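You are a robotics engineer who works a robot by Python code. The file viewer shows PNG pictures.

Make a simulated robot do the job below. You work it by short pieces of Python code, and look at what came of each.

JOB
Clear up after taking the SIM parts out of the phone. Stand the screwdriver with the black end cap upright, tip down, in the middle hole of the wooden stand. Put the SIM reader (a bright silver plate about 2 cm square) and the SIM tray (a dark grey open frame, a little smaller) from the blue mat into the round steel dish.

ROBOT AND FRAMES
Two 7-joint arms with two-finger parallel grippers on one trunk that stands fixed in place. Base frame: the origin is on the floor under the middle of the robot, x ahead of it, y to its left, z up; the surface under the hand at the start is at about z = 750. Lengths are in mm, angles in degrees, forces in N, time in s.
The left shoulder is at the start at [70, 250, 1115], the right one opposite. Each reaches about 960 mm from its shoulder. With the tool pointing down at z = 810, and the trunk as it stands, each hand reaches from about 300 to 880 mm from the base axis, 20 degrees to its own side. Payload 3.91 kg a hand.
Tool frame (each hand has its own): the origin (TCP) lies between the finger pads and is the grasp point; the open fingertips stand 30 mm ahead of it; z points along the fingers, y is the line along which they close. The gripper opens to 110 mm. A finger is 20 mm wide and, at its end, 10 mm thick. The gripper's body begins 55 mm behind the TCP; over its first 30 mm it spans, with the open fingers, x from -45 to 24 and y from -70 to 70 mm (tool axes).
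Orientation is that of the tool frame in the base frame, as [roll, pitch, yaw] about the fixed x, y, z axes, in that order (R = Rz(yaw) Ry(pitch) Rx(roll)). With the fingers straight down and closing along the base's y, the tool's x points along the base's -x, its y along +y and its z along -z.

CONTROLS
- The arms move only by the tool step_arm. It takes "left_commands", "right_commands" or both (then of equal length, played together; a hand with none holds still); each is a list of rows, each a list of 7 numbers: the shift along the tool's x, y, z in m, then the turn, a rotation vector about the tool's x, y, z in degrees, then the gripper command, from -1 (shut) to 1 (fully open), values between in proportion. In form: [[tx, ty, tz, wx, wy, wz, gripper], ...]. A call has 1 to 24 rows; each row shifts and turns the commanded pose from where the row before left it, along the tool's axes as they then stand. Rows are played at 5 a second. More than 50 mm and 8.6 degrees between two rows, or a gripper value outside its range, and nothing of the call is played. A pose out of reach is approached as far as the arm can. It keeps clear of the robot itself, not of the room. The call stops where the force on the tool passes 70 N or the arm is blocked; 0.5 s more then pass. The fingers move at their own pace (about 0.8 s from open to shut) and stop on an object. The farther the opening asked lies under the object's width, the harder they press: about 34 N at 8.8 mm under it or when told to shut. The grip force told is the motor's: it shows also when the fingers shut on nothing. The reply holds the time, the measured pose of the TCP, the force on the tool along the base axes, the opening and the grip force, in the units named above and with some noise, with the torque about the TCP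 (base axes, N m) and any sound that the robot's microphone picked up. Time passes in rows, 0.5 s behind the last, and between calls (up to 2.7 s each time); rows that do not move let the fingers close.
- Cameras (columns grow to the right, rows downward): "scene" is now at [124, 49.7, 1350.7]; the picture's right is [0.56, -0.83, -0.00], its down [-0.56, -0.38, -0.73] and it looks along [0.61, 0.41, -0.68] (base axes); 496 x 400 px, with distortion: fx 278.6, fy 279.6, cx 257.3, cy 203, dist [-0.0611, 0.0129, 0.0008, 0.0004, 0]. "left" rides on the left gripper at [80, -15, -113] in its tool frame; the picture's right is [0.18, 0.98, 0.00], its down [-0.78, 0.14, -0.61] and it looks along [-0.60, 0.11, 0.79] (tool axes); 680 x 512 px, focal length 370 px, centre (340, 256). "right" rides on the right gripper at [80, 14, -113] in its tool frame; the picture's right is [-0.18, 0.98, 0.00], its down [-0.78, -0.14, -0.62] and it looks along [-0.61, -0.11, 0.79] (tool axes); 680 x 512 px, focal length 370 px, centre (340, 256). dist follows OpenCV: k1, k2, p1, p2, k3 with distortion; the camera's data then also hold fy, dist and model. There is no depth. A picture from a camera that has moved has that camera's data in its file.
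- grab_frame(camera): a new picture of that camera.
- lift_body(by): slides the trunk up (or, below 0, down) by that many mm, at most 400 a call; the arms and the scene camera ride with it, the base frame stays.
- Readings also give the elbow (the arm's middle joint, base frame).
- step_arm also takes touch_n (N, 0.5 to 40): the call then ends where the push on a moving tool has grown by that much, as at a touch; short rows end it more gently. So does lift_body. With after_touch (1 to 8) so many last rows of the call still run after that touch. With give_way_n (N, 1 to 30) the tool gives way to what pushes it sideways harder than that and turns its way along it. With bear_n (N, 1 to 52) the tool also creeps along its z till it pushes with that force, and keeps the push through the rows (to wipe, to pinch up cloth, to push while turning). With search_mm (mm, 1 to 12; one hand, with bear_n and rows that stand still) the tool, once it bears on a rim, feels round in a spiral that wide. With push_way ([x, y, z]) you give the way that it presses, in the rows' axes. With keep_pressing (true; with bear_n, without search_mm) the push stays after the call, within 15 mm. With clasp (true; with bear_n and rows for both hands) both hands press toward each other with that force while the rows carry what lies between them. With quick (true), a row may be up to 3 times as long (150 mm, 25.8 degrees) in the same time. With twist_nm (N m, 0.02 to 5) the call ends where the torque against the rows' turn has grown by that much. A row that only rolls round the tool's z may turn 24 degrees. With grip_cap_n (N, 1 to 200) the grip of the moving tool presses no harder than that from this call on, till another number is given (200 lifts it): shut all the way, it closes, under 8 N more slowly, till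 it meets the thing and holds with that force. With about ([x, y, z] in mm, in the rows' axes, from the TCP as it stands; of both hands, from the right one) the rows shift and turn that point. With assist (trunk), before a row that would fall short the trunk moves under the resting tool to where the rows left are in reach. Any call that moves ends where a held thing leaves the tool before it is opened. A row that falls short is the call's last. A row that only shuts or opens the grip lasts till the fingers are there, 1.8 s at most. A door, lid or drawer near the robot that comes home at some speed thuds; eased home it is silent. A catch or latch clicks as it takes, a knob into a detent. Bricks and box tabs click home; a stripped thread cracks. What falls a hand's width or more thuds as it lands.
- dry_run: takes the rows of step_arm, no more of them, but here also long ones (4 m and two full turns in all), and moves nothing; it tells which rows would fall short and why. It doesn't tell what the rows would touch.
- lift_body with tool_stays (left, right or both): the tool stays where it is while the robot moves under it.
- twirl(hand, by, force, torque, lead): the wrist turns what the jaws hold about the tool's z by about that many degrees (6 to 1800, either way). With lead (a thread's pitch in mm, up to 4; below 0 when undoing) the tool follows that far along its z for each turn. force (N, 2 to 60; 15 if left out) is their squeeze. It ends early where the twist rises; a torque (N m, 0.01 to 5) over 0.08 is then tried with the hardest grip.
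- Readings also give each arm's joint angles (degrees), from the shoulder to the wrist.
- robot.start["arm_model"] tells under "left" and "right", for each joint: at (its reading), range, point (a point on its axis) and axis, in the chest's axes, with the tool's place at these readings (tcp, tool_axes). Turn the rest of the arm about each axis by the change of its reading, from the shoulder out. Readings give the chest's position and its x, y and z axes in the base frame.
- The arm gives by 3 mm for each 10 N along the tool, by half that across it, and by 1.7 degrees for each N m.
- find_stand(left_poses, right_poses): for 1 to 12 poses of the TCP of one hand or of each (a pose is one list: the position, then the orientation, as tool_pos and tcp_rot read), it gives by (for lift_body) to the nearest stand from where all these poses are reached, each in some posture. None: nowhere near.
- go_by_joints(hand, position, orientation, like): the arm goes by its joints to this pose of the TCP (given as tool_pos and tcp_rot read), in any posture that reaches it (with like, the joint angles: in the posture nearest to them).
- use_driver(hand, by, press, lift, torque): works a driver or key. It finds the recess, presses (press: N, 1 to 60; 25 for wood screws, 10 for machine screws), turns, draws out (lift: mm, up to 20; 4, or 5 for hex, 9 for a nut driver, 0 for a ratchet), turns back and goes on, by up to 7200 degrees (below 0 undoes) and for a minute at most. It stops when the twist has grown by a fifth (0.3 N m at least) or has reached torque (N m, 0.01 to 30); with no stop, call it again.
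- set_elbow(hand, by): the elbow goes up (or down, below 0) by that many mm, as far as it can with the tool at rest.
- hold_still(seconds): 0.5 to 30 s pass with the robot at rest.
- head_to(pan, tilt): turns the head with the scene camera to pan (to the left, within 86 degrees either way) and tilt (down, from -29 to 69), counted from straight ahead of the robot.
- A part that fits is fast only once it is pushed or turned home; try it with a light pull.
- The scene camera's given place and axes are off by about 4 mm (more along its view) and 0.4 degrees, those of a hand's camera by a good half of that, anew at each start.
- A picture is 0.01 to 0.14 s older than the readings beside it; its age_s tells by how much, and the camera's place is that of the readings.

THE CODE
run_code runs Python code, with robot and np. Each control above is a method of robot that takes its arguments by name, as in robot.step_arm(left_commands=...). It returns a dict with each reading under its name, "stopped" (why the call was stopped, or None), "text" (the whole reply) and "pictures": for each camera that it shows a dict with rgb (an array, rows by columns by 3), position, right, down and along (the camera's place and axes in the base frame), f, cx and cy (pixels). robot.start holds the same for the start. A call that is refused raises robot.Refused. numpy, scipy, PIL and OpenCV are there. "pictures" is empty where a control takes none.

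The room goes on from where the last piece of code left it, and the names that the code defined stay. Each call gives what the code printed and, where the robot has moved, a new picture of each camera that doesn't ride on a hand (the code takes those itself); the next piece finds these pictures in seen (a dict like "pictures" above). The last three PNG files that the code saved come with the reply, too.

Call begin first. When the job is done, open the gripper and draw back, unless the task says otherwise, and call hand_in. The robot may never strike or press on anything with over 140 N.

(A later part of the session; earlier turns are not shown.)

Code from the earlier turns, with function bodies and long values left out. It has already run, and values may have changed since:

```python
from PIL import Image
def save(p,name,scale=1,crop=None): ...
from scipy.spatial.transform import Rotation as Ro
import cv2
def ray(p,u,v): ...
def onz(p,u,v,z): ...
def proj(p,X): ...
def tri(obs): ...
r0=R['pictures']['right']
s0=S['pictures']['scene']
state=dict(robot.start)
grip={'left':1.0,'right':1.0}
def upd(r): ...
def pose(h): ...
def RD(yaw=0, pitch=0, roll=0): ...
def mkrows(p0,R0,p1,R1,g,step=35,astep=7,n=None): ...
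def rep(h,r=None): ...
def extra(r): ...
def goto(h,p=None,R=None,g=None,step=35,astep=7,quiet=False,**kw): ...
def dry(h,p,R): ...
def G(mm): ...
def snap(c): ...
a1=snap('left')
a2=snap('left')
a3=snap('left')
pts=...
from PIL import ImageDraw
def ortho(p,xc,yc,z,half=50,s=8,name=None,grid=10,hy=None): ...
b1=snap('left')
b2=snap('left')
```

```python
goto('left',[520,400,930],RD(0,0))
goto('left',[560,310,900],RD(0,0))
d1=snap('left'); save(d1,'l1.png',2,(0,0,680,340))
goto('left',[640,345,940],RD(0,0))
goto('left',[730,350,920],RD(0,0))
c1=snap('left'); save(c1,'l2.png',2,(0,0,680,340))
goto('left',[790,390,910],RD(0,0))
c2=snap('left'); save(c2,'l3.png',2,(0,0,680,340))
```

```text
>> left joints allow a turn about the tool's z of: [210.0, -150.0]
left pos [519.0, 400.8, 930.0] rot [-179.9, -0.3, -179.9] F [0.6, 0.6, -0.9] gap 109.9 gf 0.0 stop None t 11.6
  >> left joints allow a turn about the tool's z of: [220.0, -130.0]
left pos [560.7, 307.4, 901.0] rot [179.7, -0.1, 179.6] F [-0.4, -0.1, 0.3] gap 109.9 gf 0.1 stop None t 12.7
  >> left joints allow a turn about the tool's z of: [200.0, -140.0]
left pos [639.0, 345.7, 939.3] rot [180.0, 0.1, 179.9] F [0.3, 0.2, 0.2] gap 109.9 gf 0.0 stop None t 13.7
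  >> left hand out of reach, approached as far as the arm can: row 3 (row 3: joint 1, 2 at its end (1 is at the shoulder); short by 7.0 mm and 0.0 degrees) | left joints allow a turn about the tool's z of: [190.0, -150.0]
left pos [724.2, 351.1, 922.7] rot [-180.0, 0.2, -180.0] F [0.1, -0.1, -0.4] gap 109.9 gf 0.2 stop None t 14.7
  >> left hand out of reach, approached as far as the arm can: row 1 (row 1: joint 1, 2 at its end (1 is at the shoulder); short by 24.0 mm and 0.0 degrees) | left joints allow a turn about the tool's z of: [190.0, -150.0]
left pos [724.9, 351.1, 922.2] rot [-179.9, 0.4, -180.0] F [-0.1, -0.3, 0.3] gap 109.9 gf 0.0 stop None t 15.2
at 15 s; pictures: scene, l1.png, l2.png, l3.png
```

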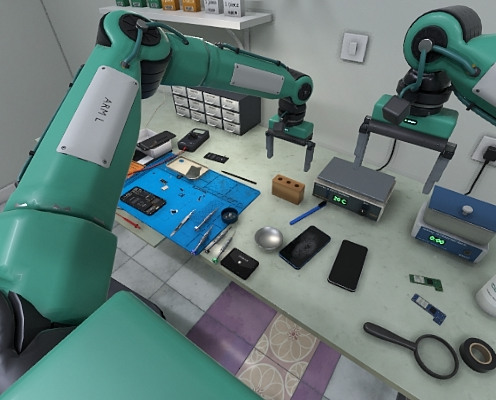

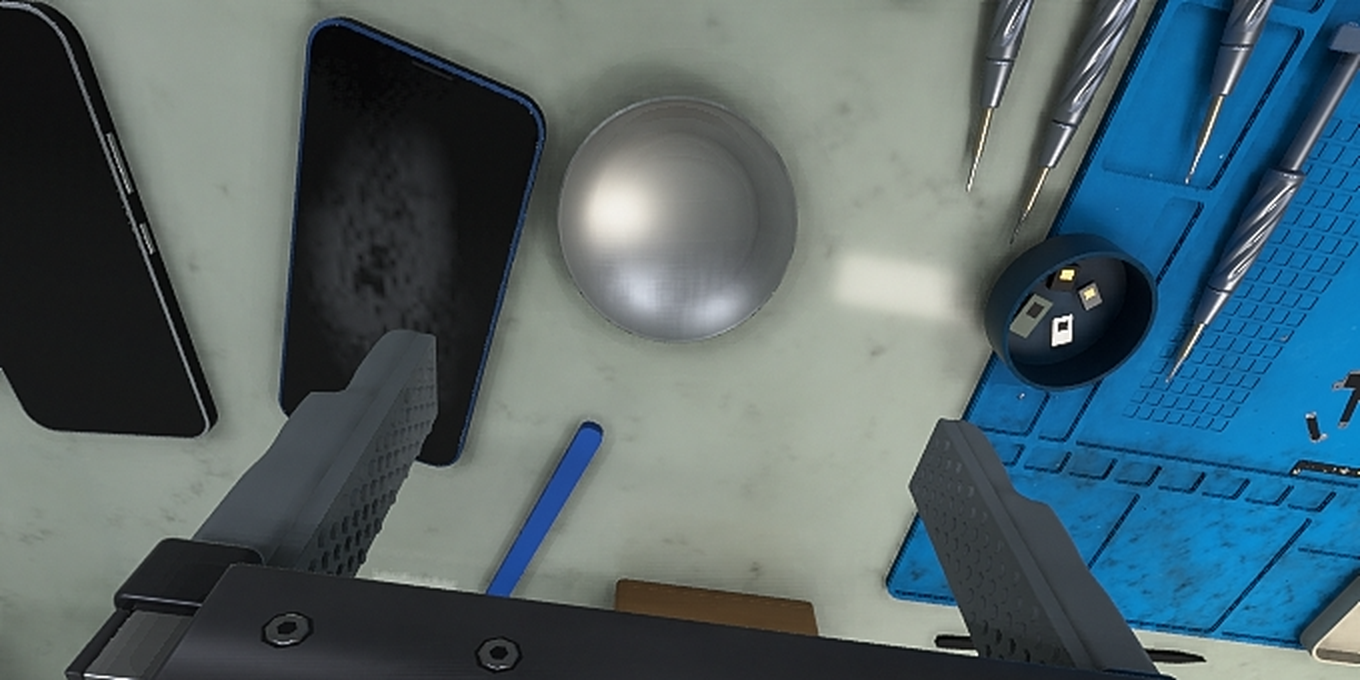

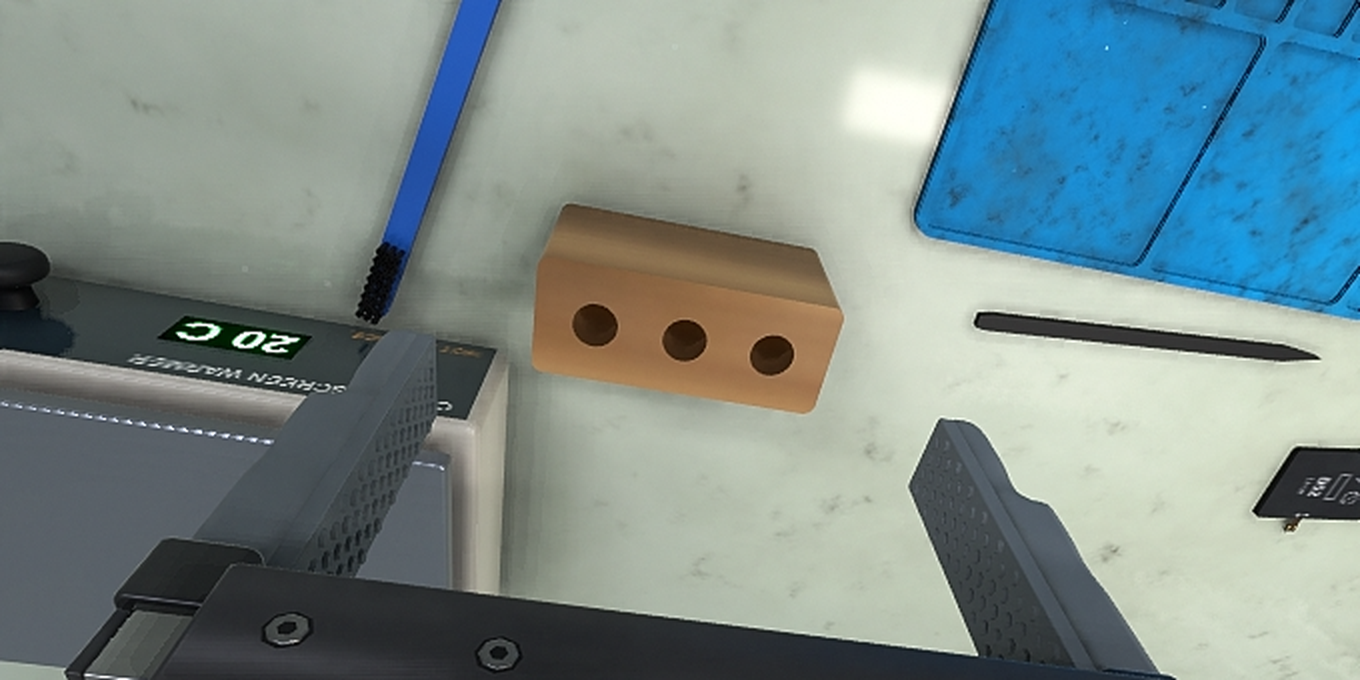

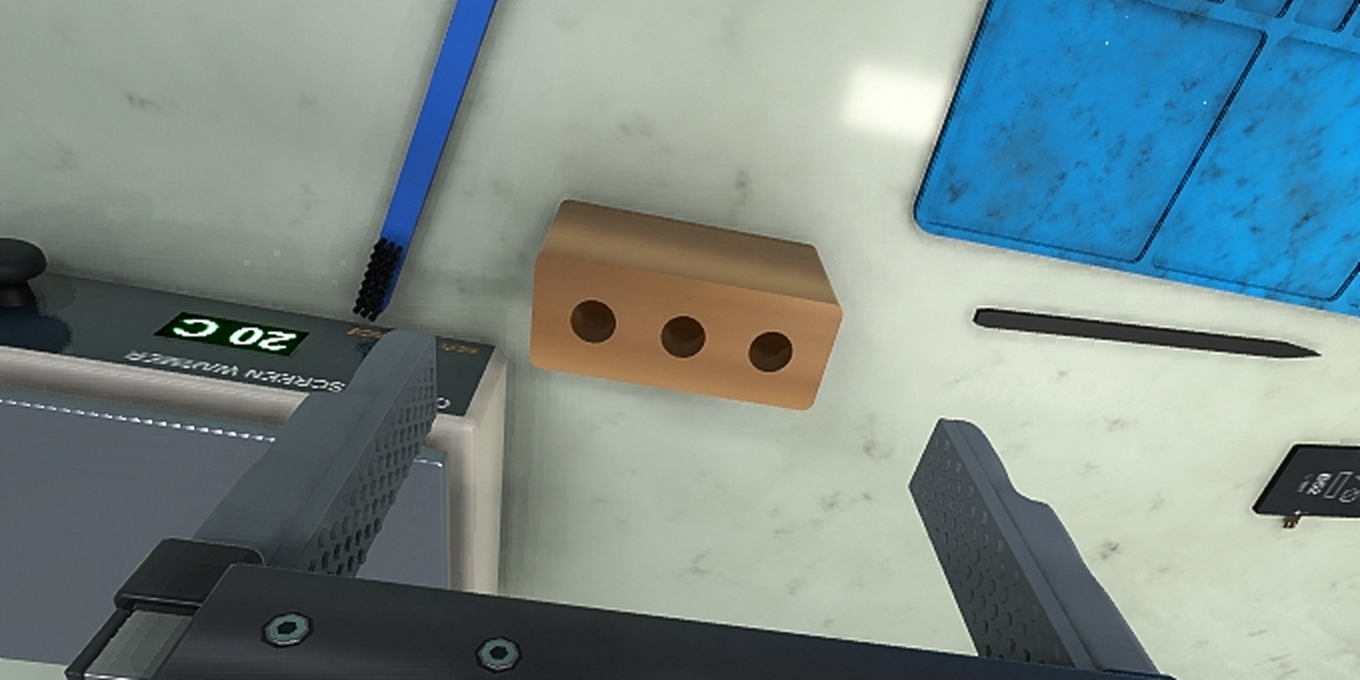

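```python
print(state['text'])
r=upd(robot.set_elbow(hand='left',by=-150)); print(r['text'])
```

```text
clock: 15.2
left_tool_pos: [724.9, 351.1, 922.2]
left_tcp_rot: [-179.9, 0.4, -180.0]
left_wrist_force: [-0.1, -0.3, 0.3]
left_ft_torque: [0.04, 0.03, 0.01]
left_finger_gap: 109.9
left_grasp_force: 0.0
left_joint angles: [-65.7, 146.4, 42.5, 69.5, 122.4, -68.0, 21.1]
left_elbow: [387.3, 457.3, 1243.2]
left hand out of reach, approached as far as the arm can: row 1 (row 1: joint 1, 2 at its end (1 is at the shoulder); short by 24.0 mm and 0.0 degrees)
right_tool_pos: [572.1, 71.9, 1085.6]
right_tcp_rot: [-179.9, -0.1, -180.0]
right_wrist_force: [0.5, 1.0, -0.5]
right_ft_torque: [0.03, 0.01, -0.01]
right_finger_gap: 110.4
right_grasp_force: 0.2
right_joint angles: [97.5, 5.5, -75.2, 80.3, -85.2, 106.5, -103.5]
right_elbow: [467.1, -269.6, 1174.7]
left joints allow a turn about the tool's z of: [190.0, -150.0]
trunk travel left (down, up): [-550.0, 390.0]
chest position: [5.2, 1.3, 1113.9]
chest axes: [[1.0, -0.0001, -0.0047], [0.0001, 1.0, -0.0014], [0.0047, 0.0014, 1.0]]
head pan, tilt: [34.1, 42.7]
clock: 15.7
left_tool_pos: [724.9, 351.2, 922.3]
left_tcp_rot: [-179.9, 0.4, -179.9]
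left_wrist_force: [0.2, -0.4, 0.4]
left_ft_torque: [-0.01, 0.01, -0.01]
left_finger_gap: 109.9
left_grasp_force: 0.0
left_joint angles: [-65.7, 146.4, 42.5, 69.5, 122.4, -68.0, 21.1]
left_elbow: [387.3, 457.3, 1243.2]
left hand out of reach, approached as far as the arm can: row 1
right_tool_pos: [572.0, 71.9, 1085.6]
right_tcp_rot: [-179.9, -0.1, -180.0]
right_wrist_force: [-0.8, -1.4, -0.3]
right_ft_torque: [-0.01, 0.02, 0.0]
right_finger_gap: 110.4
right_grasp_force: 0.0
right_joint angles: [97.5, 5.5, -75.2, 80.3, -85.2, 106.5, -103.5]
right_elbow: [467.1, -269.6, 1174.7]
trunk travel left (down, up): [-550.0, 390.0]
chest position: [5.2, 1.3, 1113.9]
chest axes: [[1.0, 0.0, -0.0047], [0.0, 1.0, -0.0013], [0.0047, 0.0013, 1.0]]
head pan, tilt: [34.1, 42.7]
at 16 s; pictures: scene
```

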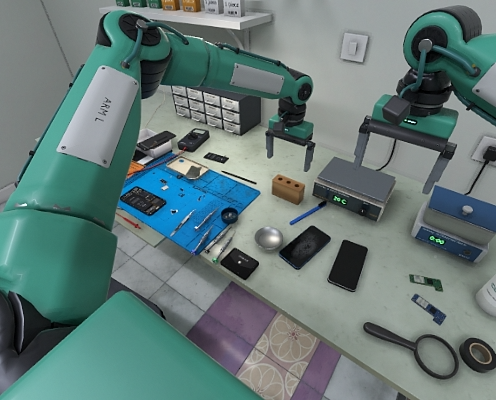

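```python
from scipy.optimize import least_squares
AM=robot.start['arm_model']
def fk(h,q,pts=False):
    m=AM[h];T=np.eye(4);P=[]
    for i in range(7):
        a=np.array(m['axis'][i]);a=a/np.linalg.norm(a);p=np.array(m['point'][i])
        P.append(T[:3,:3]@p+T[:3,3])
        Rm=Ro.from_rotvec(a*np.radians(q[i]-m['at'][i])).as_matrix()
        Ti=np.eye(4);Ti[:3,:3]=Rm;Ti[:3,3]=p-Rm@p;T=T@Ti
    C=np.array(state['chest axes']).T;c=np.array(state['chest position'])
    pos=C@(T[:3,:3]@np.array(m['tcp'])+T[:3,3])+c
    Rr=Ro.from_matrix(C@T[:3,:3]@np.array(m['tool_axes']).T)
    if pts: return pos,Rr,np.array([C@x+c for x in P])
    return pos,Rr
q=state['left_joint angles'];p,Rr=fk('left',q);print(p,Rr.as_euler('xyz',degrees=True))
def ik(h,p,R,q0,w=0.02):
    rg=np.array(AM[h]['range']);mid=rg.mean(1);hw=(rg[:,1]-rg[:,0])/2
    def f(q):
        a,b=fk(h,q)
        return np.r_[a-p,np.degrees((b.inv()*R).as_rotvec())*3,w*30*((q-mid)/hw)**3]
    s=least_squares(f,np.clip(q0,rg[:,0]+1,rg[:,1]-1),bounds=(rg[:,0],rg[:,1]))
    return s.x,np.linalg.norm(s.fun[:6]),np.min(np.minimum(s.x-rg[:,0],rg[:,1]-s.x))
def iks(h,p,R,n=14):
    rg=np.array(AM[h]['range']);rs=np.random.RandomState(0);out=[]
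    for i in range(n):
        q,e,m=ik(h,np.array(p,float),R,rs.uniform(rg[:,0],rg[:,1]))
        if e<1 and not any(np.abs(q-o[0]).max()<10 for o in out): out.append((q,m))
    for q,m in sorted(out,key=lambda o:-o[1]): print('   ',q.round(0),'margin',round(m),'elbow',fk(h,q,True)[2][3].round(0))
    return out
print(tri([(c1,684.5/2-.25,340/2-.25),(r0,909/1.5,277/1.5),(s0,722/2.5,455/2.5)]))
print(tri([(c1,684.5/2-.25,340/2-.25),(r0,909/1.5,277/1.5)]))
for nm,p,R_ in [('down stand',[740,350,900],RD(0,0)),('grasp45',[440,424,775],RD(0,45)),('grasp45flip',[440,424,775],RD(180,-45)),('grasp0',[450,424,783],RD(0,0)),('grasp0flip',[450,424,783],RD(180,0))]:
    print(nm);iks('left',p,R_)
```

```text
[721.14 350.54 925.  ] [ 179.94    0.54 -179.97]
(array([747.42, 356.6 , 803.91]), array([1.99, 3.7 , 4.16]))
(array([745.89, 357.85, 806.84]), array([1.98, 1.98]))
down stand
    [ 90.  39. -93.  63.  91. -87.  24.] margin 28 elbow [ 395.  485. 1110.]
    [  92.   39.  -97.   63.  -86.   85. -156.] margin 16 elbow [ 396.  484. 1121.]
    [101. -19. 117.  63.  69.  75. 141.] margin 4 elbow [ 450.  137. 1181.]
    [  99.  -20.  112.   63. -106.  -77.  -40.] margin 3 elbow [ 451.  131. 1166.]
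grasp45
    [-24.  32.  18. 131.  32. -65.  10.] margin 13 elbow [-46. 469. 801.]
    [ 12.  91. -53. 131.   6. -41.  86.] margin 13 elbow [  86.  649. 1105.]
    [ -34.   61.    9.  131. -155.   50. -138.] margin 9 elbow [-19. 599. 943.]
    [104.  -1. 145. 131. 151.  78.  27.] margin 2 elbow [ 464.  251. 1197.]
grasp45flip
    [ -23.   31.   19.  131. -148.   66.    8.] margin 13 elbow [-45. 459. 794.]
    [ -40.   78.    5.  131.   15.  -43. -113.] margin 13 elbow [  36.  641. 1041.]
    [ -6.  -2.  35. 131.  26. -85. 153.] margin 13 elbow [ 44. 247. 715.]
    [ 11.  91. -52. 131.   5. -41. -94.] margin 13 elbow [  86.  649. 1105.]
    [102.  -5. 142. 131. -29. -81.  31.] margin 5 elbow [ 466.  227. 1179.]
    [-48. 116.  -8. 131. 164.  43. 128.] margin 0 elbow [ 215.  609. 1217.]
grasp0
    [  62.   78.  -82.  116. -104.   76. -140.] margin 28 elbow [ 163.  637. 1070.]
    [ 56.  78. -74. 116.  76. -77.  39.] margin 28 elbow [ 159.  636. 1061.]
    [ -50.  121.   13.  116.  -88.   45. -137.] margin 16 elbow [ 247.  588. 1236.]
    [112. -13. 139. 116. -93. -42. -93.] margin 8 elbow [ 442.  173. 1245.]
    [  39.  -23.   56.  116.  -50. -114.  -70.] margin 0 elbow [318. 108. 831.]
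    [ 39. -23.  56. 116. 130. 115. 110.] margin 0 elbow [317. 108. 831.]
grasp0flip
    [  59.   78.  -78.  116. -104.   76.   39.] margin 28 elbow [ 161.  637. 1065.]
    [  60.   78.  -79.  116.   76.  -76. -141.] margin 28 elbow [ 161.  637. 1067.]
    [-50. 122.  13. 116. -88.  45.  43.] margin 16 elbow [ 247.  588. 1236.]
    [  39.  -23.   56.  116.  -50. -115.  110.] margin 0 elbow [318. 108. 831.]
    [ 39. -23.  56. 116. 130. 115. -70.] margin 0 elbow [317. 108. 831.]
at 16 s; pictures: none, as the robot has not moved
```

```python
goto('left',[600,400,1000],RD(0,0))
goto('left',[450,470,1020],RD(0,0))
print(state['left_joint angles'],state['left_elbow'])
o=iks('left',[450,470,1020],RD(0,0))
for yaw in (60,90,120,150,180):
    R_=RD(yaw,-90);p=np.array([745,355,849])-R_.apply([0,0,27])
    print('yaw',yaw,'toolz',R_.apply([0,0,1]),'toolx',R_.apply([1,0,0]));iks('left',p,R_,10)
```

```text
>> left joints allow a turn about the tool's z of: [200.0, -150.0]
left pos [599.6, 401.4, 1000.5] rot [180.0, 0.1, -179.8] F [0.0, 0.1, -0.2] gap 109.9 gf 0.1 stop None t 17.2
  >> left joints allow a turn about the tool's z of: [200.0, -170.0]
left pos [450.8, 469.0, 1019.5] rot [-179.9, 0.2, -179.9] F [0.7, 0.6, -1.3] gap 109.9 gf 0.0 stop None t 18.7
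[-17.7, 103.1, 25.1, 115.5, 103.9, -90.5, 30.4] [114.8, 638.5, 1203.5]
    [ -9. 113.   9. 115. 111. -79.  27.] margin 29 elbow [ 115.  617. 1271.]
    [  99.   83.  -85.  115.  -83.  102. -148.] margin 13 elbow [ 134.  646. 1128.]
    [136. -15. 124. 115.  52.  60. 105.] margin 8 elbow [ 350.  160. 1387.]
    [ 131.  -18.  120.  115. -123.  -64.  -78.] margin 5 elbow [ 366.  143. 1363.]
    [ 89. -23.  74. 115.  84. 105.  88.] margin 0 elbow [ 446.  112. 1114.]
    [  89.  -23.   74.  115.  -96. -105.  -92.] margin 0 elbow [ 446.  112. 1114.]
yaw 60 toolz [-0.5  -0.87 -0.  ] toolx [-0. -0.  1.]
yaw 90 toolz [-0. -1. -0.] toolx [ 0. -0.  1.]
yaw 120 toolz [ 0.5  -0.87 -0.  ] toolx [ 0. -0.  1.]
    [ 38.  42. -29.  59. -38.  62. -95.] margin 53 elbow [269. 513. 887.]
    [ 34.  26.   4.  59. 108. -77.  96.] margin 38 elbow [284. 430. 829.]
    [  79.   51. -119.   59. -143.  -62.   50.] margin 21 elbow [ 330.  550. 1056.]
    [  83.    3.  127.   59.  -32. -114.   52.] margin 1 elbow [ 464.  287. 1054.]
yaw 150 toolz [ 0.87 -0.5  -0.  ] toolx [ 0. -0.  1.]
    [ 19.  40. -15.  85. -61.  22. -75.] margin 59 elbow [189. 503. 828.]
    [  60.   62.  -89.   85. -111.  -26.    8.] margin 53 elbow [ 251.  593. 1013.]
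    [ 18.  22.   7.  85.  90. -41. 114.] margin 45 elbow [201. 401. 768.]
    [  85.  -12.  125.   85.   -6. -102.   53.] margin 11 elbow [ 461.  180. 1068.]
yaw 180 toolz [ 1. -0. -0.] toolx [ 0. -0.  1.]
    [ 35.  53. -55.  97. -43. -38. -76.] margin 47 elbow [226. 559. 913.]
    [ 32.  51. -50.  97. 138.  36. 100.] margin 26 elbow [219. 553. 899.]
    [  15.   -1.   17.   97. -144.   27.  -38.] margin 20 elbow [192. 249. 734.]
    [ 16.  -4.  20.  97.  38. -29. 136.] margin 19 elbow [198. 230. 736.]
at 19 s; pictures: scene
```

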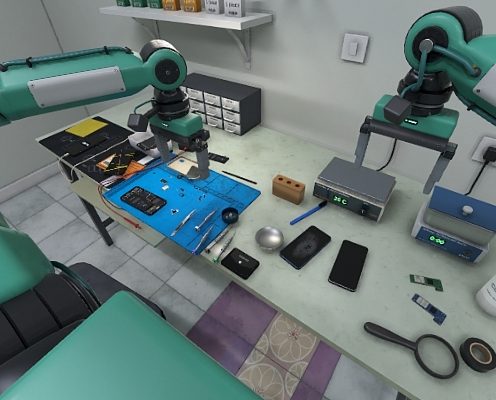

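```python
try:
    r=upd(robot.go_by_joints(hand='left',position=[480,450,980],orientation=[180,0,180],like=[65,72,-75,112,85,-90,35])); extra(r); rep('left')
except robot.Refused as e: print('refused',e)
print(state['left_joint angles'],state['left_elbow'])
```

```text
left pos [480.2, 449.8, 980.5] rot [-179.9, 0.1, -179.7] F [0.3, 0.2, 0.8] gap 109.9 gf 0.1 stop None t 22.9
[70.8, 78.1, -59.9, 113.8, 90.8, -101.6, 34.8] [165.6, 639.2, 1099.1]
at 23 s; pictures: scene
```

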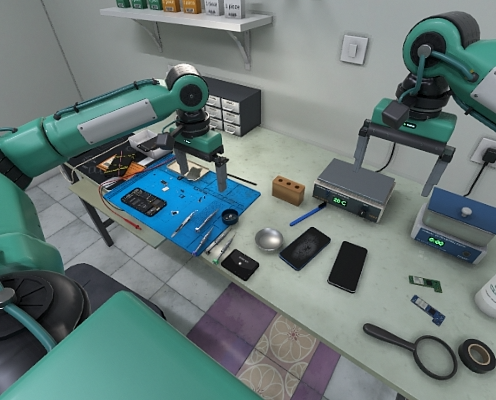

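```python
goto('left',[700,380,930],RD(0,0))
goto('left',[790,370,890],RD(0,0))
print(state['left_joint angles'],state['left_elbow'])
robot.hold_still(seconds=0.5)
c3=snap('left'); save(c3,'l1.png',2,(0,0,680,340))
goto('left',[745,375,880],RD(-70,0))
robot.hold_still(seconds=0.5)
c4=snap('left'); save(c4,'l2.png',2,(0,0,680,340))
print(state['left_joint angles'],state['left_elbow'])
```

```text
>> left joints allow a turn about the tool's z of: [190.0, -150.0]
left pos [700.8, 380.1, 928.8] rot [-180.0, -0.1, 179.8] F [1.0, -0.4, 0.3] gap 109.9 gf 0.1 stop None t 24.8
  >> left joints allow a turn about the tool's z of: [180.0, -160.0]
left pos [788.6, 369.2, 889.3] rot [-179.7, -0.2, 179.8] F [0.0, 0.0, -0.1] gap 109.9 gf 0.0 stop None t 25.8
[78.8, 30.0, -67.3, 45.9, 71.2, -95.2, 12.8] [418.7, 436.7, 1056.3]
  >> left joints allow a turn about the tool's z of: [120.0, -220.0]
left pos [745.9, 375.2, 881.4] rot [179.7, 0.0, 109.9] F [-0.1, 0.9, -0.2] gap 109.9 gf 0.2 stop None t 28.7
[77.2, 38.7, -71.9, 61.5, 76.0, -93.6, -49.4] [387.0, 483.6, 1052.0]
at 29 s; pictures: scene, l1.png, l2.png
```

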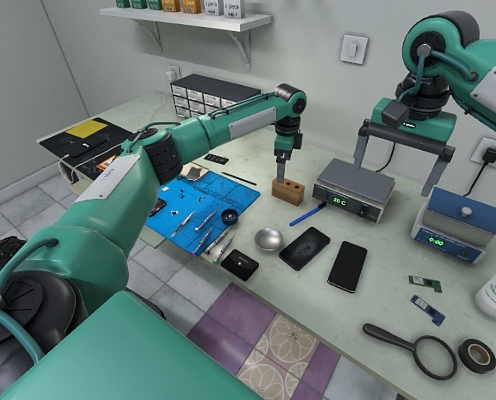

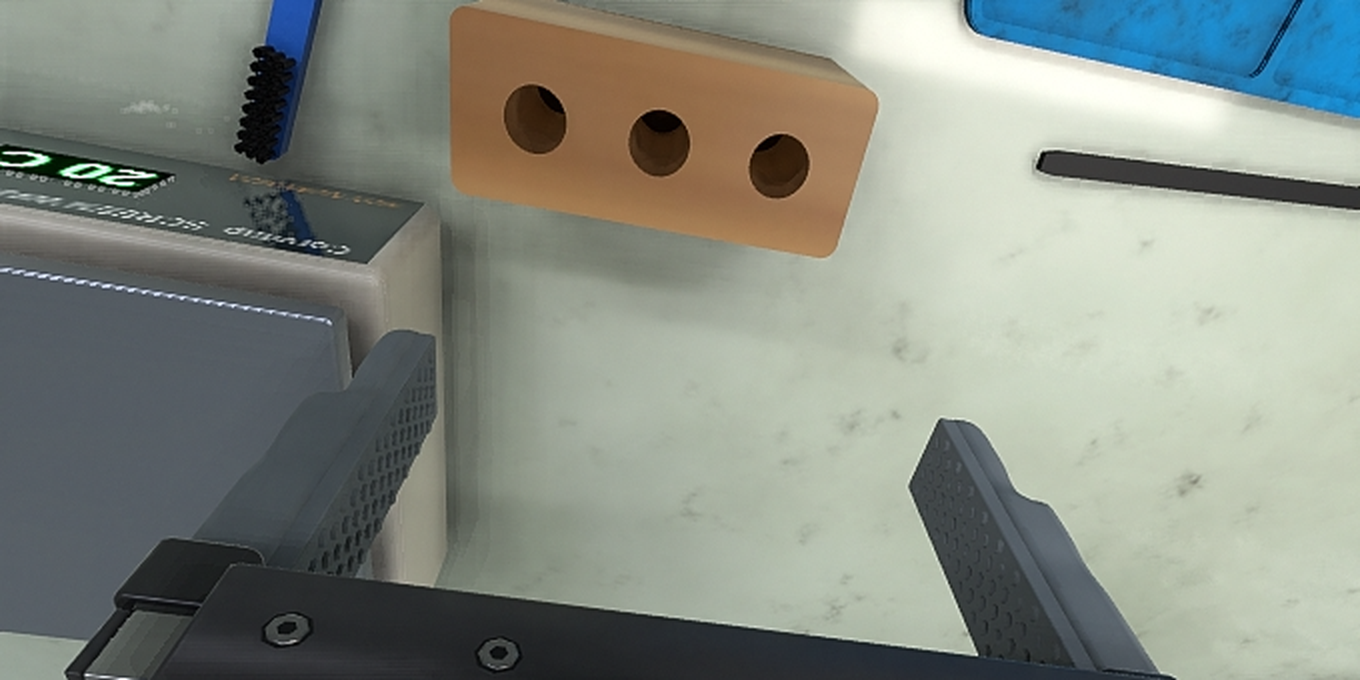

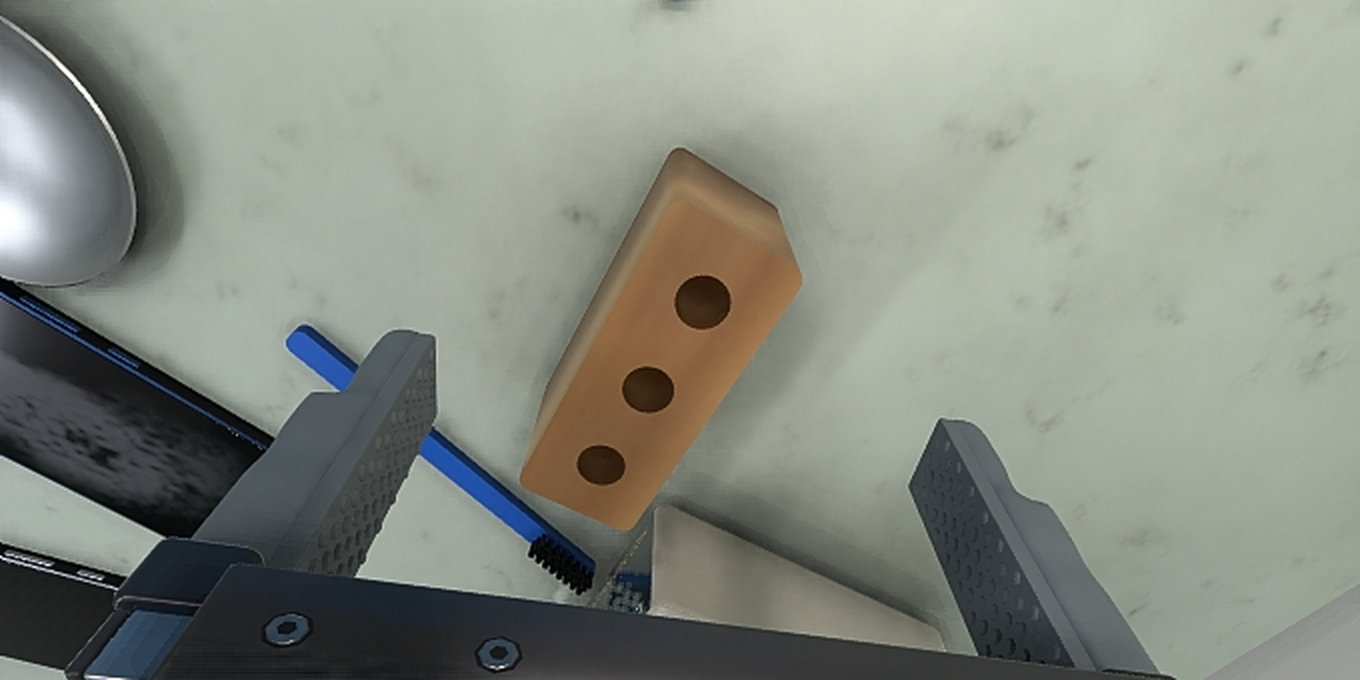

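```python
def holec(p,u,v,r=22):
    im=np.asarray(p['rgb']).astype(float)
    g=im[:,:,0]
    u0,v0=int(round(u)),int(round(v))
    sub=g[v0-r:v0+r+1,u0-r:u0+r+1]
    yy,xx=np.mgrid[-r:r+1,-r:r+1]
    m=(sub<115)
    n,lab=cv2.connectedComponents(m.astype(np.uint8)); m=lab==lab[r,r]
    return u0+xx[m].mean(),v0+yy[m].mean(),np.sqrt(m.sum()/np.pi)
H={}
for nm,q in dict(hR=[(595,325),(535,119),(601,465)],hM=[(684,340),(659,143),(648,389)],hL=[(772,355),(779,166),(702,302)]).items():
    ob=[]
    for p,(u,v) in zip((c1,c3,c4),q):
        a=holec(p,u/2,v/2); ob.append((p,a[0],a[1]))
    H[nm]=ob; X,res=tri(ob); print(nm,X,res,[onz(p,u,v,X[2]) for p,u,v in ob], 'dia',2*a[2]*((X-c4['position'])@c4['along'])/370)
    print('   ',tri(ob[:2]))
ortho(c3,745,357,805,30,10,'o1.png',hy=55,grid=5);ortho(c4,745,357,805,30,10,'o2.png',hy=55,grid=5)
```

```text
hR [745.65 327.73 814.36] [1.01 0.38 1.07] [array([744.54, 327.78, 814.36]), array([745.69, 328.11, 814.36]), array([746.63, 327.01, 814.36])] dia 13.263479794948752
    (array([746.54, 327.55, 810.08]), array([0.05, 0.05]))
hM [745.61 356.45 814.56] [1.02 0.24 1.01] [array([744.5 , 356.58, 814.56]), array([745.68, 356.68, 814.56]), array([746.55, 355.86, 814.56])] dia 13.548971154298734
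    (array([746.51, 356.84, 810.28]), array([0.12, 0.12]))
hL [745.55 385.14 814.77] [1.08 0.1  1.  ] [array([744.43, 385.44, 814.77]), array([745.65, 385.18, 814.77]), array([746.48, 384.63, 814.77])] dia 13.963275518673226
    (array([746.48, 386.13, 810.43]), array([0.26, 0.26]))
at 29 s; pictures: o1.png, o2.png
```

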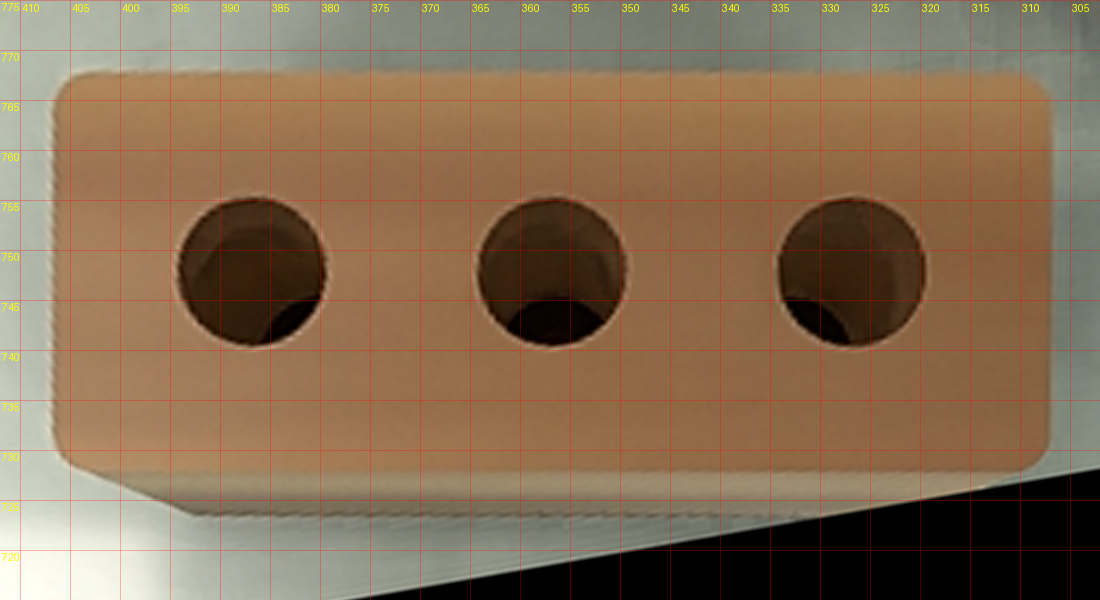

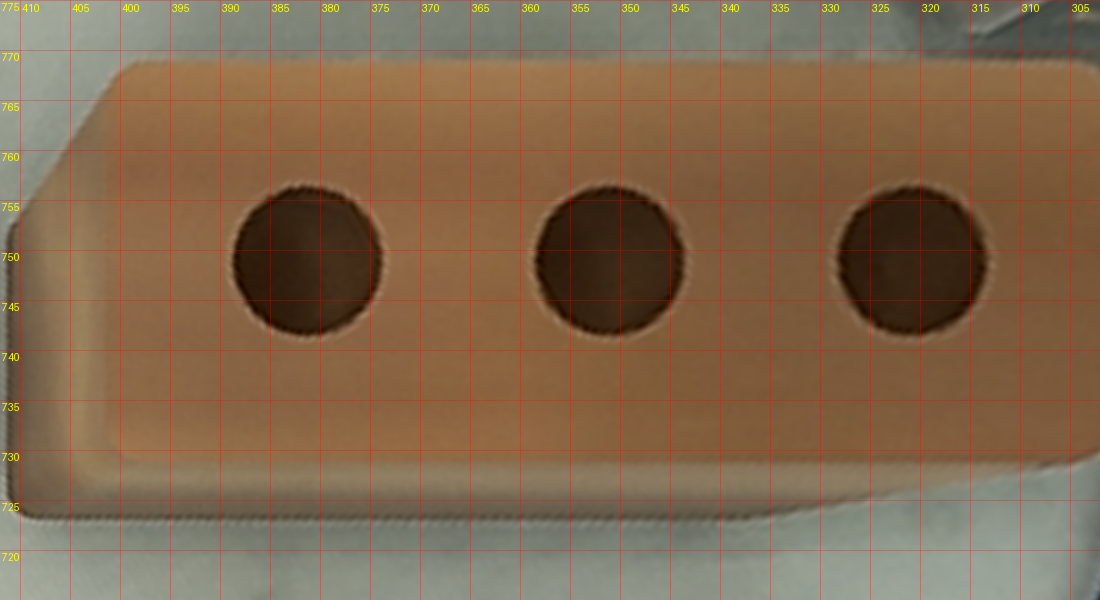

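```python
cs=[c1,c3,c4]
for p,R_ in [([745,350,885],RD(-130,0)),([745,356,890],RD(-30,-15)),([740,356,885],RD(60,0)),([735,356,885],RD(120,0)),([735,356,880],RD(20,20))]:
    goto('left',p,R_); upd(robot.hold_still(seconds=0.6)); cs.append(snap('left'))
ims=[Image.fromarray(np.asarray(c['rgb']).astype(np.uint8)).crop((0,0,680,340)) for c in cs[3:]]
M=Image.new('RGB',(1360,1020))
for i,im in enumerate(ims): M.paste(im,((i%2)*680,(i//2)*340))
M.save('m.png')
```

```text
>> left joints allow a turn about the tool's z of: [60.0, -280.0]
left pos [745.5, 348.6, 885.0] rot [-179.6, -0.3, 50.2] F [-0.7, -0.3, 0.0] gap 109.9 gf 0.0 stop None t 31.4
  >> left joints allow a turn about the tool's z of: [160.0, -190.0]
left pos [745.8, 355.7, 889.6] rot [179.9, -14.8, 150.2] F [-0.1, -0.2, 0.3] gap 109.9 gf 0.1 stop None t 35.3
  >> left joints allow a turn about the tool's z of: [250.0, -90.0]
left pos [740.1, 359.0, 884.0] rot [179.8, -0.5, -120.2] F [0.9, 0.1, -0.1] gap 109.9 gf 0.1 stop None t 38.9
  >> left joints allow a turn about the tool's z of: [310.0, -30.0]
left pos [733.8, 354.4, 885.0] rot [-179.6, 0.2, -59.7] F [0.2, 0.3, -0.8] gap 109.9 gf 0.0 stop None t 41.6
  >> left joints allow a turn about the tool's z of: [230.0, -180.0]
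left pos [734.1, 357.3, 879.9] rot [179.9, 19.6, -159.9] F [0.4, -0.8, 0.4] gap 109.9 gf 0.0 stop None t 45.6
at 46 s; pictures: scene, m.png
```

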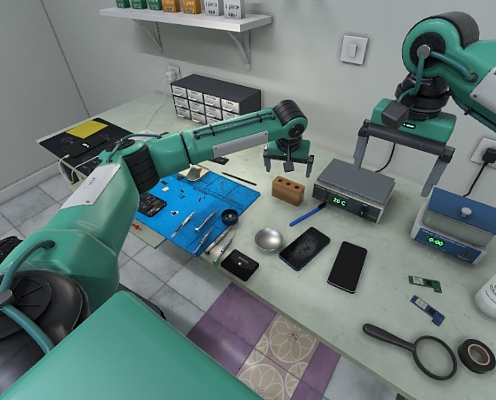

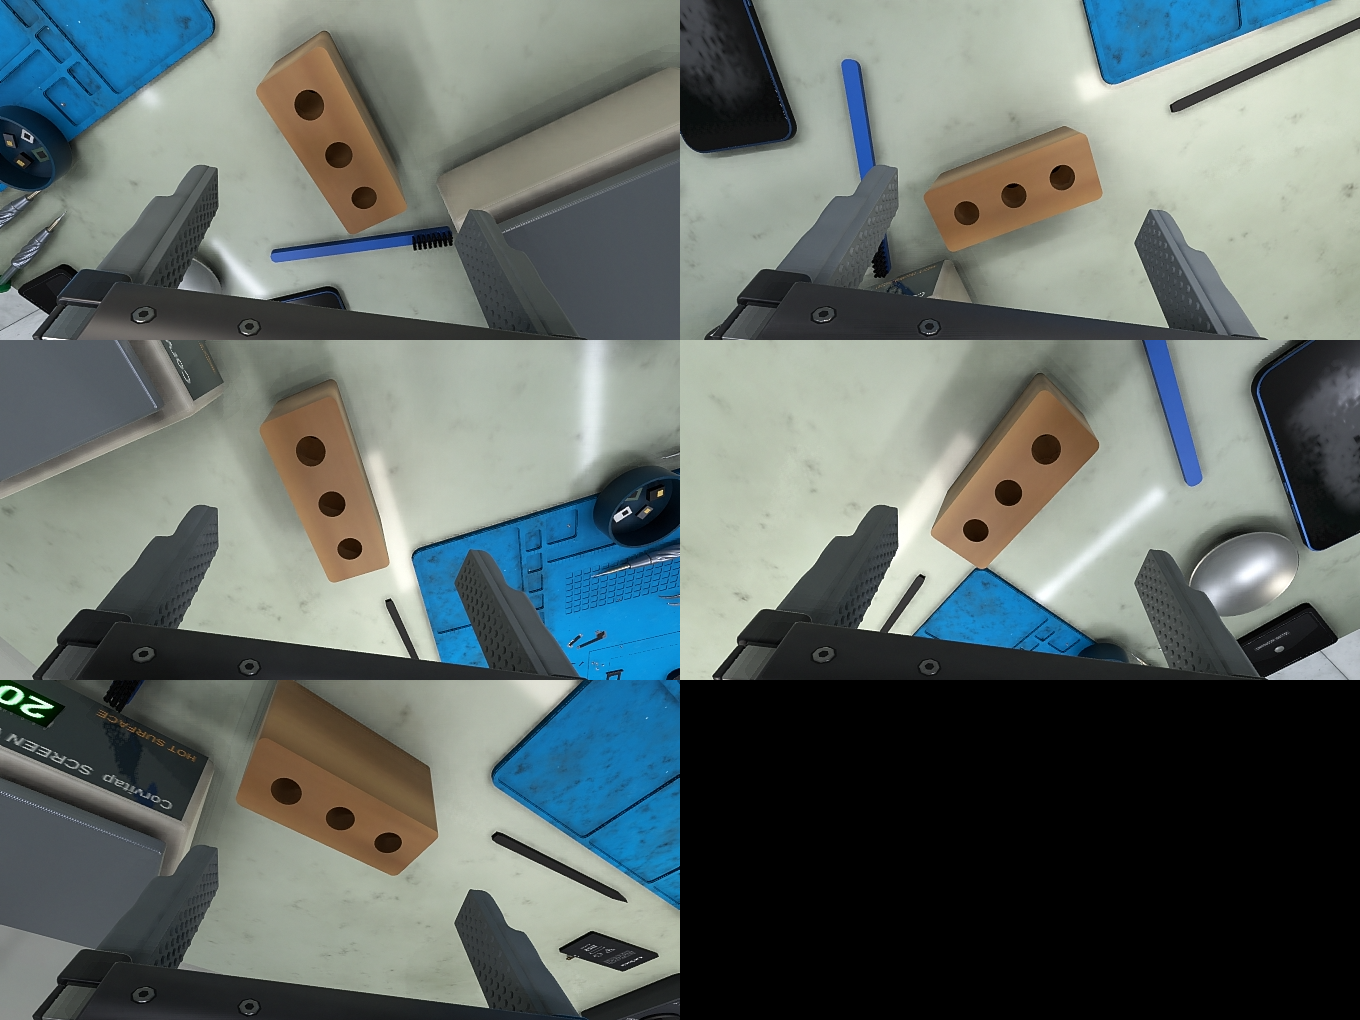

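```python
X0=np.array([[746,327.5,812],[746,356.5,812],[746,385.5,812]])
obs=[]
for i,c in enumerate(cs):
    for j in range(3):
        u,v=proj(c,X0[j]); a=holec(c,u,v,25); obs.append((i,j,a[0],a[1]))
def fix(c,e):
    B=np.array([c['right'],c['down'],c['along']],float).T
    B2=B@Ro.from_rotvec(np.radians(e[3:6])).as_matrix()
    d=dict(c);d['position']=np.array(c['position'])+B@e[:3];d['right'],d['down'],d['along']=B2.T
    return d
def f(x):
    e=x[:6];X=x[6:].reshape(3,3);r=[]
    for i,j,u,v in obs: r+=list((proj(fix(cs[i],e),X[j])-[u,v])/0.7)
    return np.r_[r,e[:3]/2.0,e[3:]/0.25]
s=least_squares(f,np.r_[np.zeros(6),X0.ravel()])
EL=s.x[:6];print(EL,s.x[6:].reshape(3,3));print((s.fun[:-6]*0.7).reshape(-1,6))
print('sd',np.sqrt(np.diag(np.linalg.inv(s.jac.T@s.jac))))
HOLE=s.x[6:].reshape(3,3)[1]
for n,q in pts.items():
    print(n,*tri([(fix(p,EL),u/2-.25,v/2-.25) for p,(u,v) in zip((a1,a2,a3),q)]))
```

```text
[-1.58 -1.78  0.03  0.37 -0.2   0.29] [[744.28 325.1  806.98]
 [744.51 354.58 806.95]
 [744.74 384.09 806.91]]
[[ 0.31 -0.28  0.24 -0.31  0.03 -0.33]
 [ 0.07 -0.23  0.07 -0.2   0.12 -0.1 ]
 [-0.1  -0.68 -0.04 -0.71 -0.02 -0.73]
 [-0.1   0.19  0.15  0.3   0.47  0.36]
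 [ 0.28 -0.34  0.22 -0.27  0.11 -0.21]
 [-3.35  0.2  -3.13  0.32 -2.9   0.27]
 [ 1.74  0.68  1.59  0.62  1.39  0.72]
 [ 0.94  0.09  0.77  0.09  0.85  0.12]]
sd [0.67 0.82 0.72 0.19 0.17 0.18 0.18 0.18 0.63 0.15 0.15 0.64 0.16 0.18
 0.65]
washer1 [559.63 674.75 751.45] [1.18 0.25 0.94]
washer2 [563.55 683.01 750.94] [1.05 0.24 0.89]
readerhole [550.99 708.52 750.81] [1.07 0.17 0.9 ]
screwL [548.42 603.91 750.9 ] [1.05 0.14 0.92]
screwR [536.12 770.73 750.85] [1.   0.07 0.93]
at 46 s; pictures: none, as the robot has not moved
```

```python
s=least_squares(f,s.x,loss='soft_l1',f_scale=0.7)
EL=s.x[:6];print(EL,s.x[6:].reshape(3,3));print((s.fun[:-6]*0.7).reshape(-1,6))
HOLE=s.x[6:].reshape(3,3)[1]
def look(h='left',t=0.8):
    upd(robot.hold_still(seconds=t)); c=snap(h)
    return fix(c,EL) if h=='left' else c
goto('left',[600,400,920],RD(0,0))
goto('left',[480,445,840],RD(0,0))
b3=look()
goto('left',[470,385,835],RD(0,0))
b4=look()
ortho(b3,480,424,755,70,7,'o1.png',hy=40,grid=5);ortho(b4,480,424,755,70,7,'o2.png',hy=40,grid=5)
Image.fromarray(np.hstack([np.array(Image.open('o1.png')),np.array(Image.open('o2.png'))])).save('m.png')
import os; os.remove('o1.png'); os.remove('o2.png')
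save(b3,'l1.png',2,(0,0,680,340));save(b4,'l2.png',2,(0,0,680,340))
print(state['left_joint angles'],state['left_elbow'])
```

```text
[-1.05 -2.04  0.51  0.32 -0.23  0.05] [[744.67 325.12 806.91]
 [744.77 354.58 806.87]
 [744.87 384.05 806.81]]
[[ 0.01 -0.06 -0.05 -0.11 -0.24 -0.14]
 [-0.19 -0.03 -0.15 -0.06 -0.04 -0.  ]
 [-0.14 -0.62 -0.14 -0.66 -0.18 -0.68]
 [ 0.08 -0.11  0.22 -0.1   0.46 -0.11]
 [-0.01 -0.   -0.08  0.05 -0.19  0.11]
 [-4.37  0.14 -3.96  0.29 -3.61  0.23]
 [ 0.97  0.04  0.86  0.11  0.74  0.25]
 [ 0.25  0.21  0.2   0.19  0.39  0.22]]
  >> left joints allow a turn about the tool's z of: [200.0, -140.0]
left pos [599.2, 398.2, 919.0] rot [179.5, 0.4, 180.0] F [-0.4, 0.4, 0.3] gap 109.9 gf 0.0 stop None t 47.6
  >> left joints allow a turn about the tool's z of: [200.0, -130.0]
left pos [480.5, 445.9, 841.9] rot [-179.8, -0.4, -180.0] F [0.1, 0.8, 1.0] gap 109.9 gf 0.1 stop None t 49.0
  >> left joints allow a turn about the tool's z of: [210.0, -130.0]
left pos [469.3, 386.8, 834.5] rot [179.8, 0.0, -180.0] F [0.3, -0.2, 0.2] gap 109.9 gf 0.1 stop None t 50.6
[58.0, 73.3, -67.4, 118.8, 78.1, -87.1, 44.1] [189.7, 628.6, 1051.0]
at 51 s; pictures: scene, m.png, l1.png, l2.png
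```

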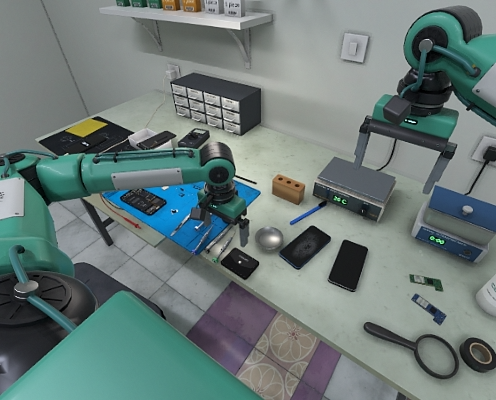

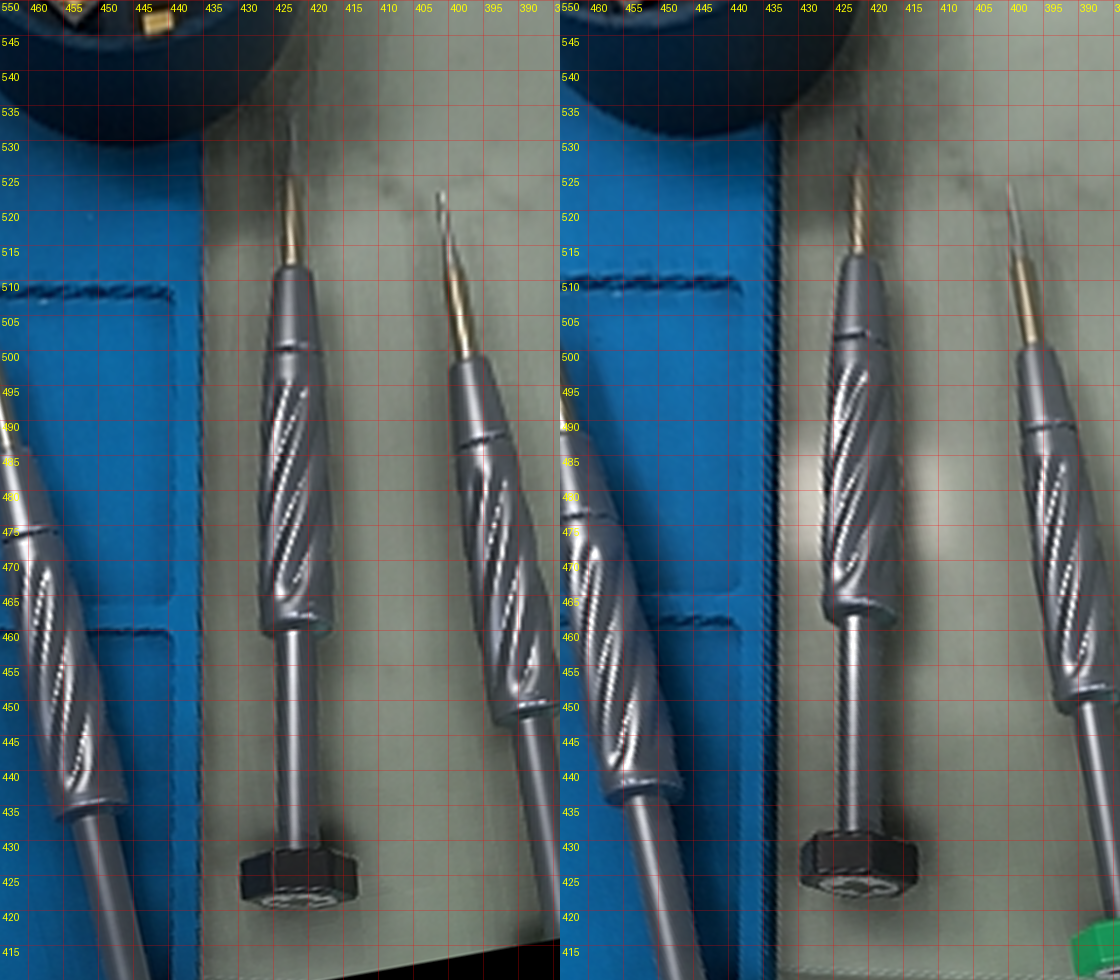

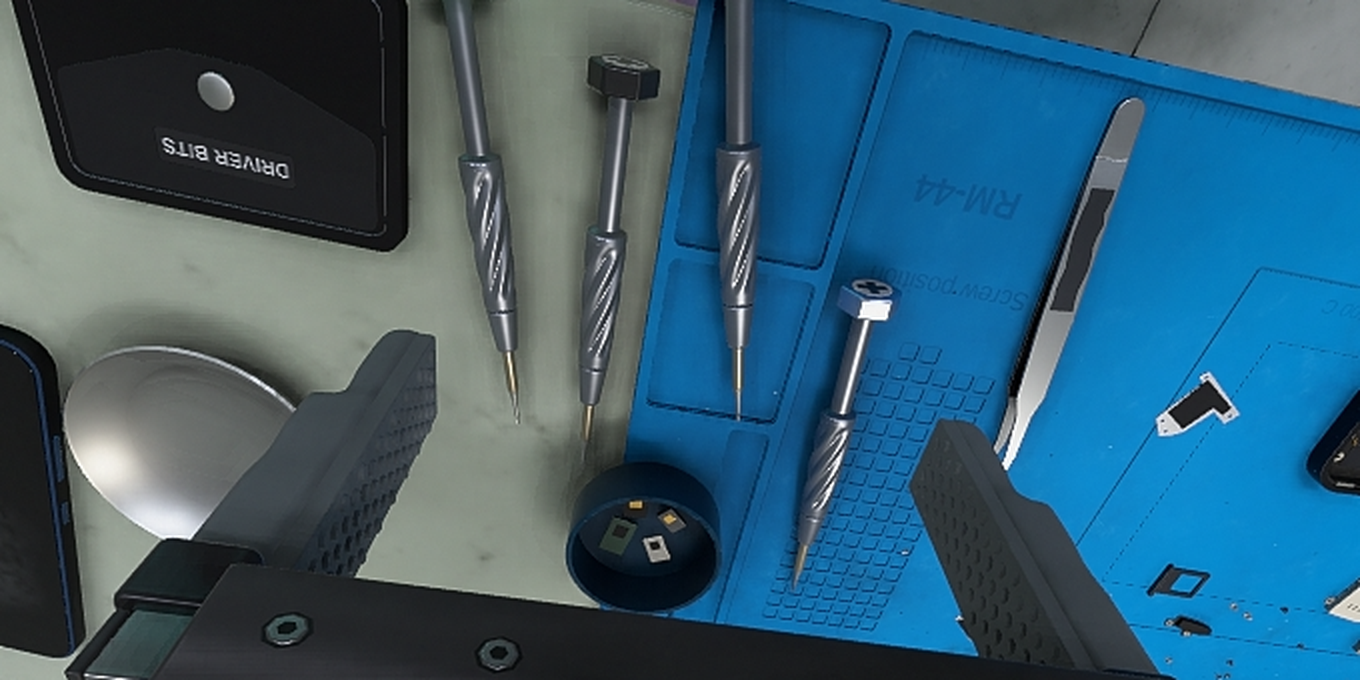

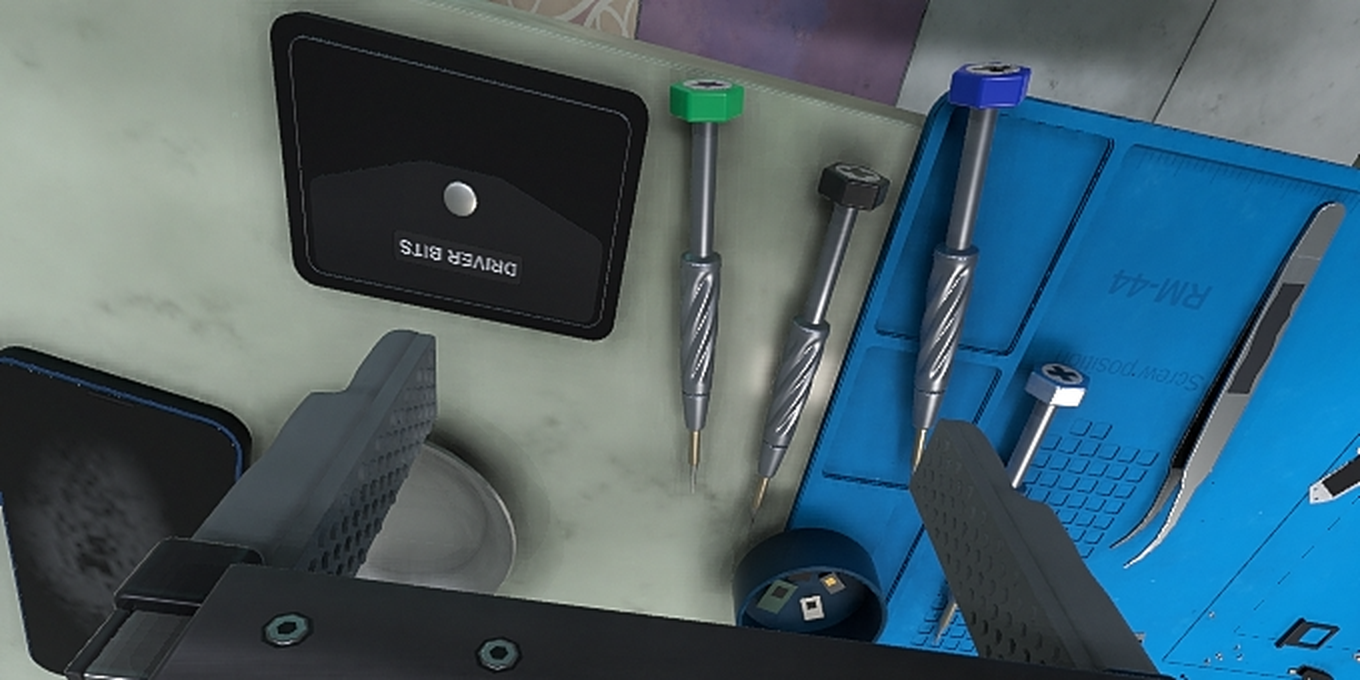

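```python
def hold(h,g=None,n=3,**kw):
    if g is not None: grip[h]=g
    r=upd(robot.step_arm(**{h+'_commands':[[0,0,0,0,0,0,grip[h]]]*n},**kw)); extra(r); rep(h); return r
goto('left',[445,422.2,830],RD(0,0),g=G(18))
hold('left',n=4)
goto('left',[445,422.2,803],RD(0,0),step=12)
b5=look(); rep('left')
def mark(p,Xs,name,scale=3,crop=(200,100,480,330)):
    im=Image.fromarray(np.asarray(p['rgb']).astype(np.uint8)).crop(crop); im=im.resize((im.width*scale,im.height*scale),Image.LANCZOS)
    dr=ImageDraw.Draw(im)
    for X in Xs:
        u,v=(proj(p,X)+.5-np.array(crop[:2]))*scale; dr.ellipse([u-3,v-3,u+3,v+3],outline=(255,0,0))
    im.save(name)
def tips(h='left',dz=0):
    p,R_=pose(h);g=state[h+'_finger_gap']/2
    return [p+R_.apply([x,y,30+dz]) for x in(-10,10) for y in(-g-10,-g,g,g+10)]
mark(b5,tips()+tips(dz=18),'l1.png',4)
```

```text
>> left joints allow a turn about the tool's z of: [210.0, -130.0]
left pos [443.9, 420.3, 829.8] rot [179.9, 0.1, 179.9] F [-0.1, 0.2, 0.2] gap 17.8 gf 0.1 stop None t 52.3
  >> left joints allow a turn about the tool's z of: [210.0, -130.0]
left pos [443.8, 420.3, 830.0] rot [179.9, 0.1, 179.9] F [0.0, 0.1, 0.5] gap 17.8 gf 0.1 stop None t 53.2
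  >> left joints allow a turn about the tool's z of: [210.0, -130.0]
left pos [445.4, 422.7, 802.1] rot [179.9, 0.1, 179.9] F [0.0, 0.3, -0.8] gap 17.8 gf 0.0 stop None t 54.2
left pos [445.6, 422.5, 802.3] rot [179.9, 0.2, 179.9] F [-0.6, 0.2, -0.6] gap 17.8 gf 0.0 stop None t 55.0
at 55 s; pictures: scene, l1.png
```

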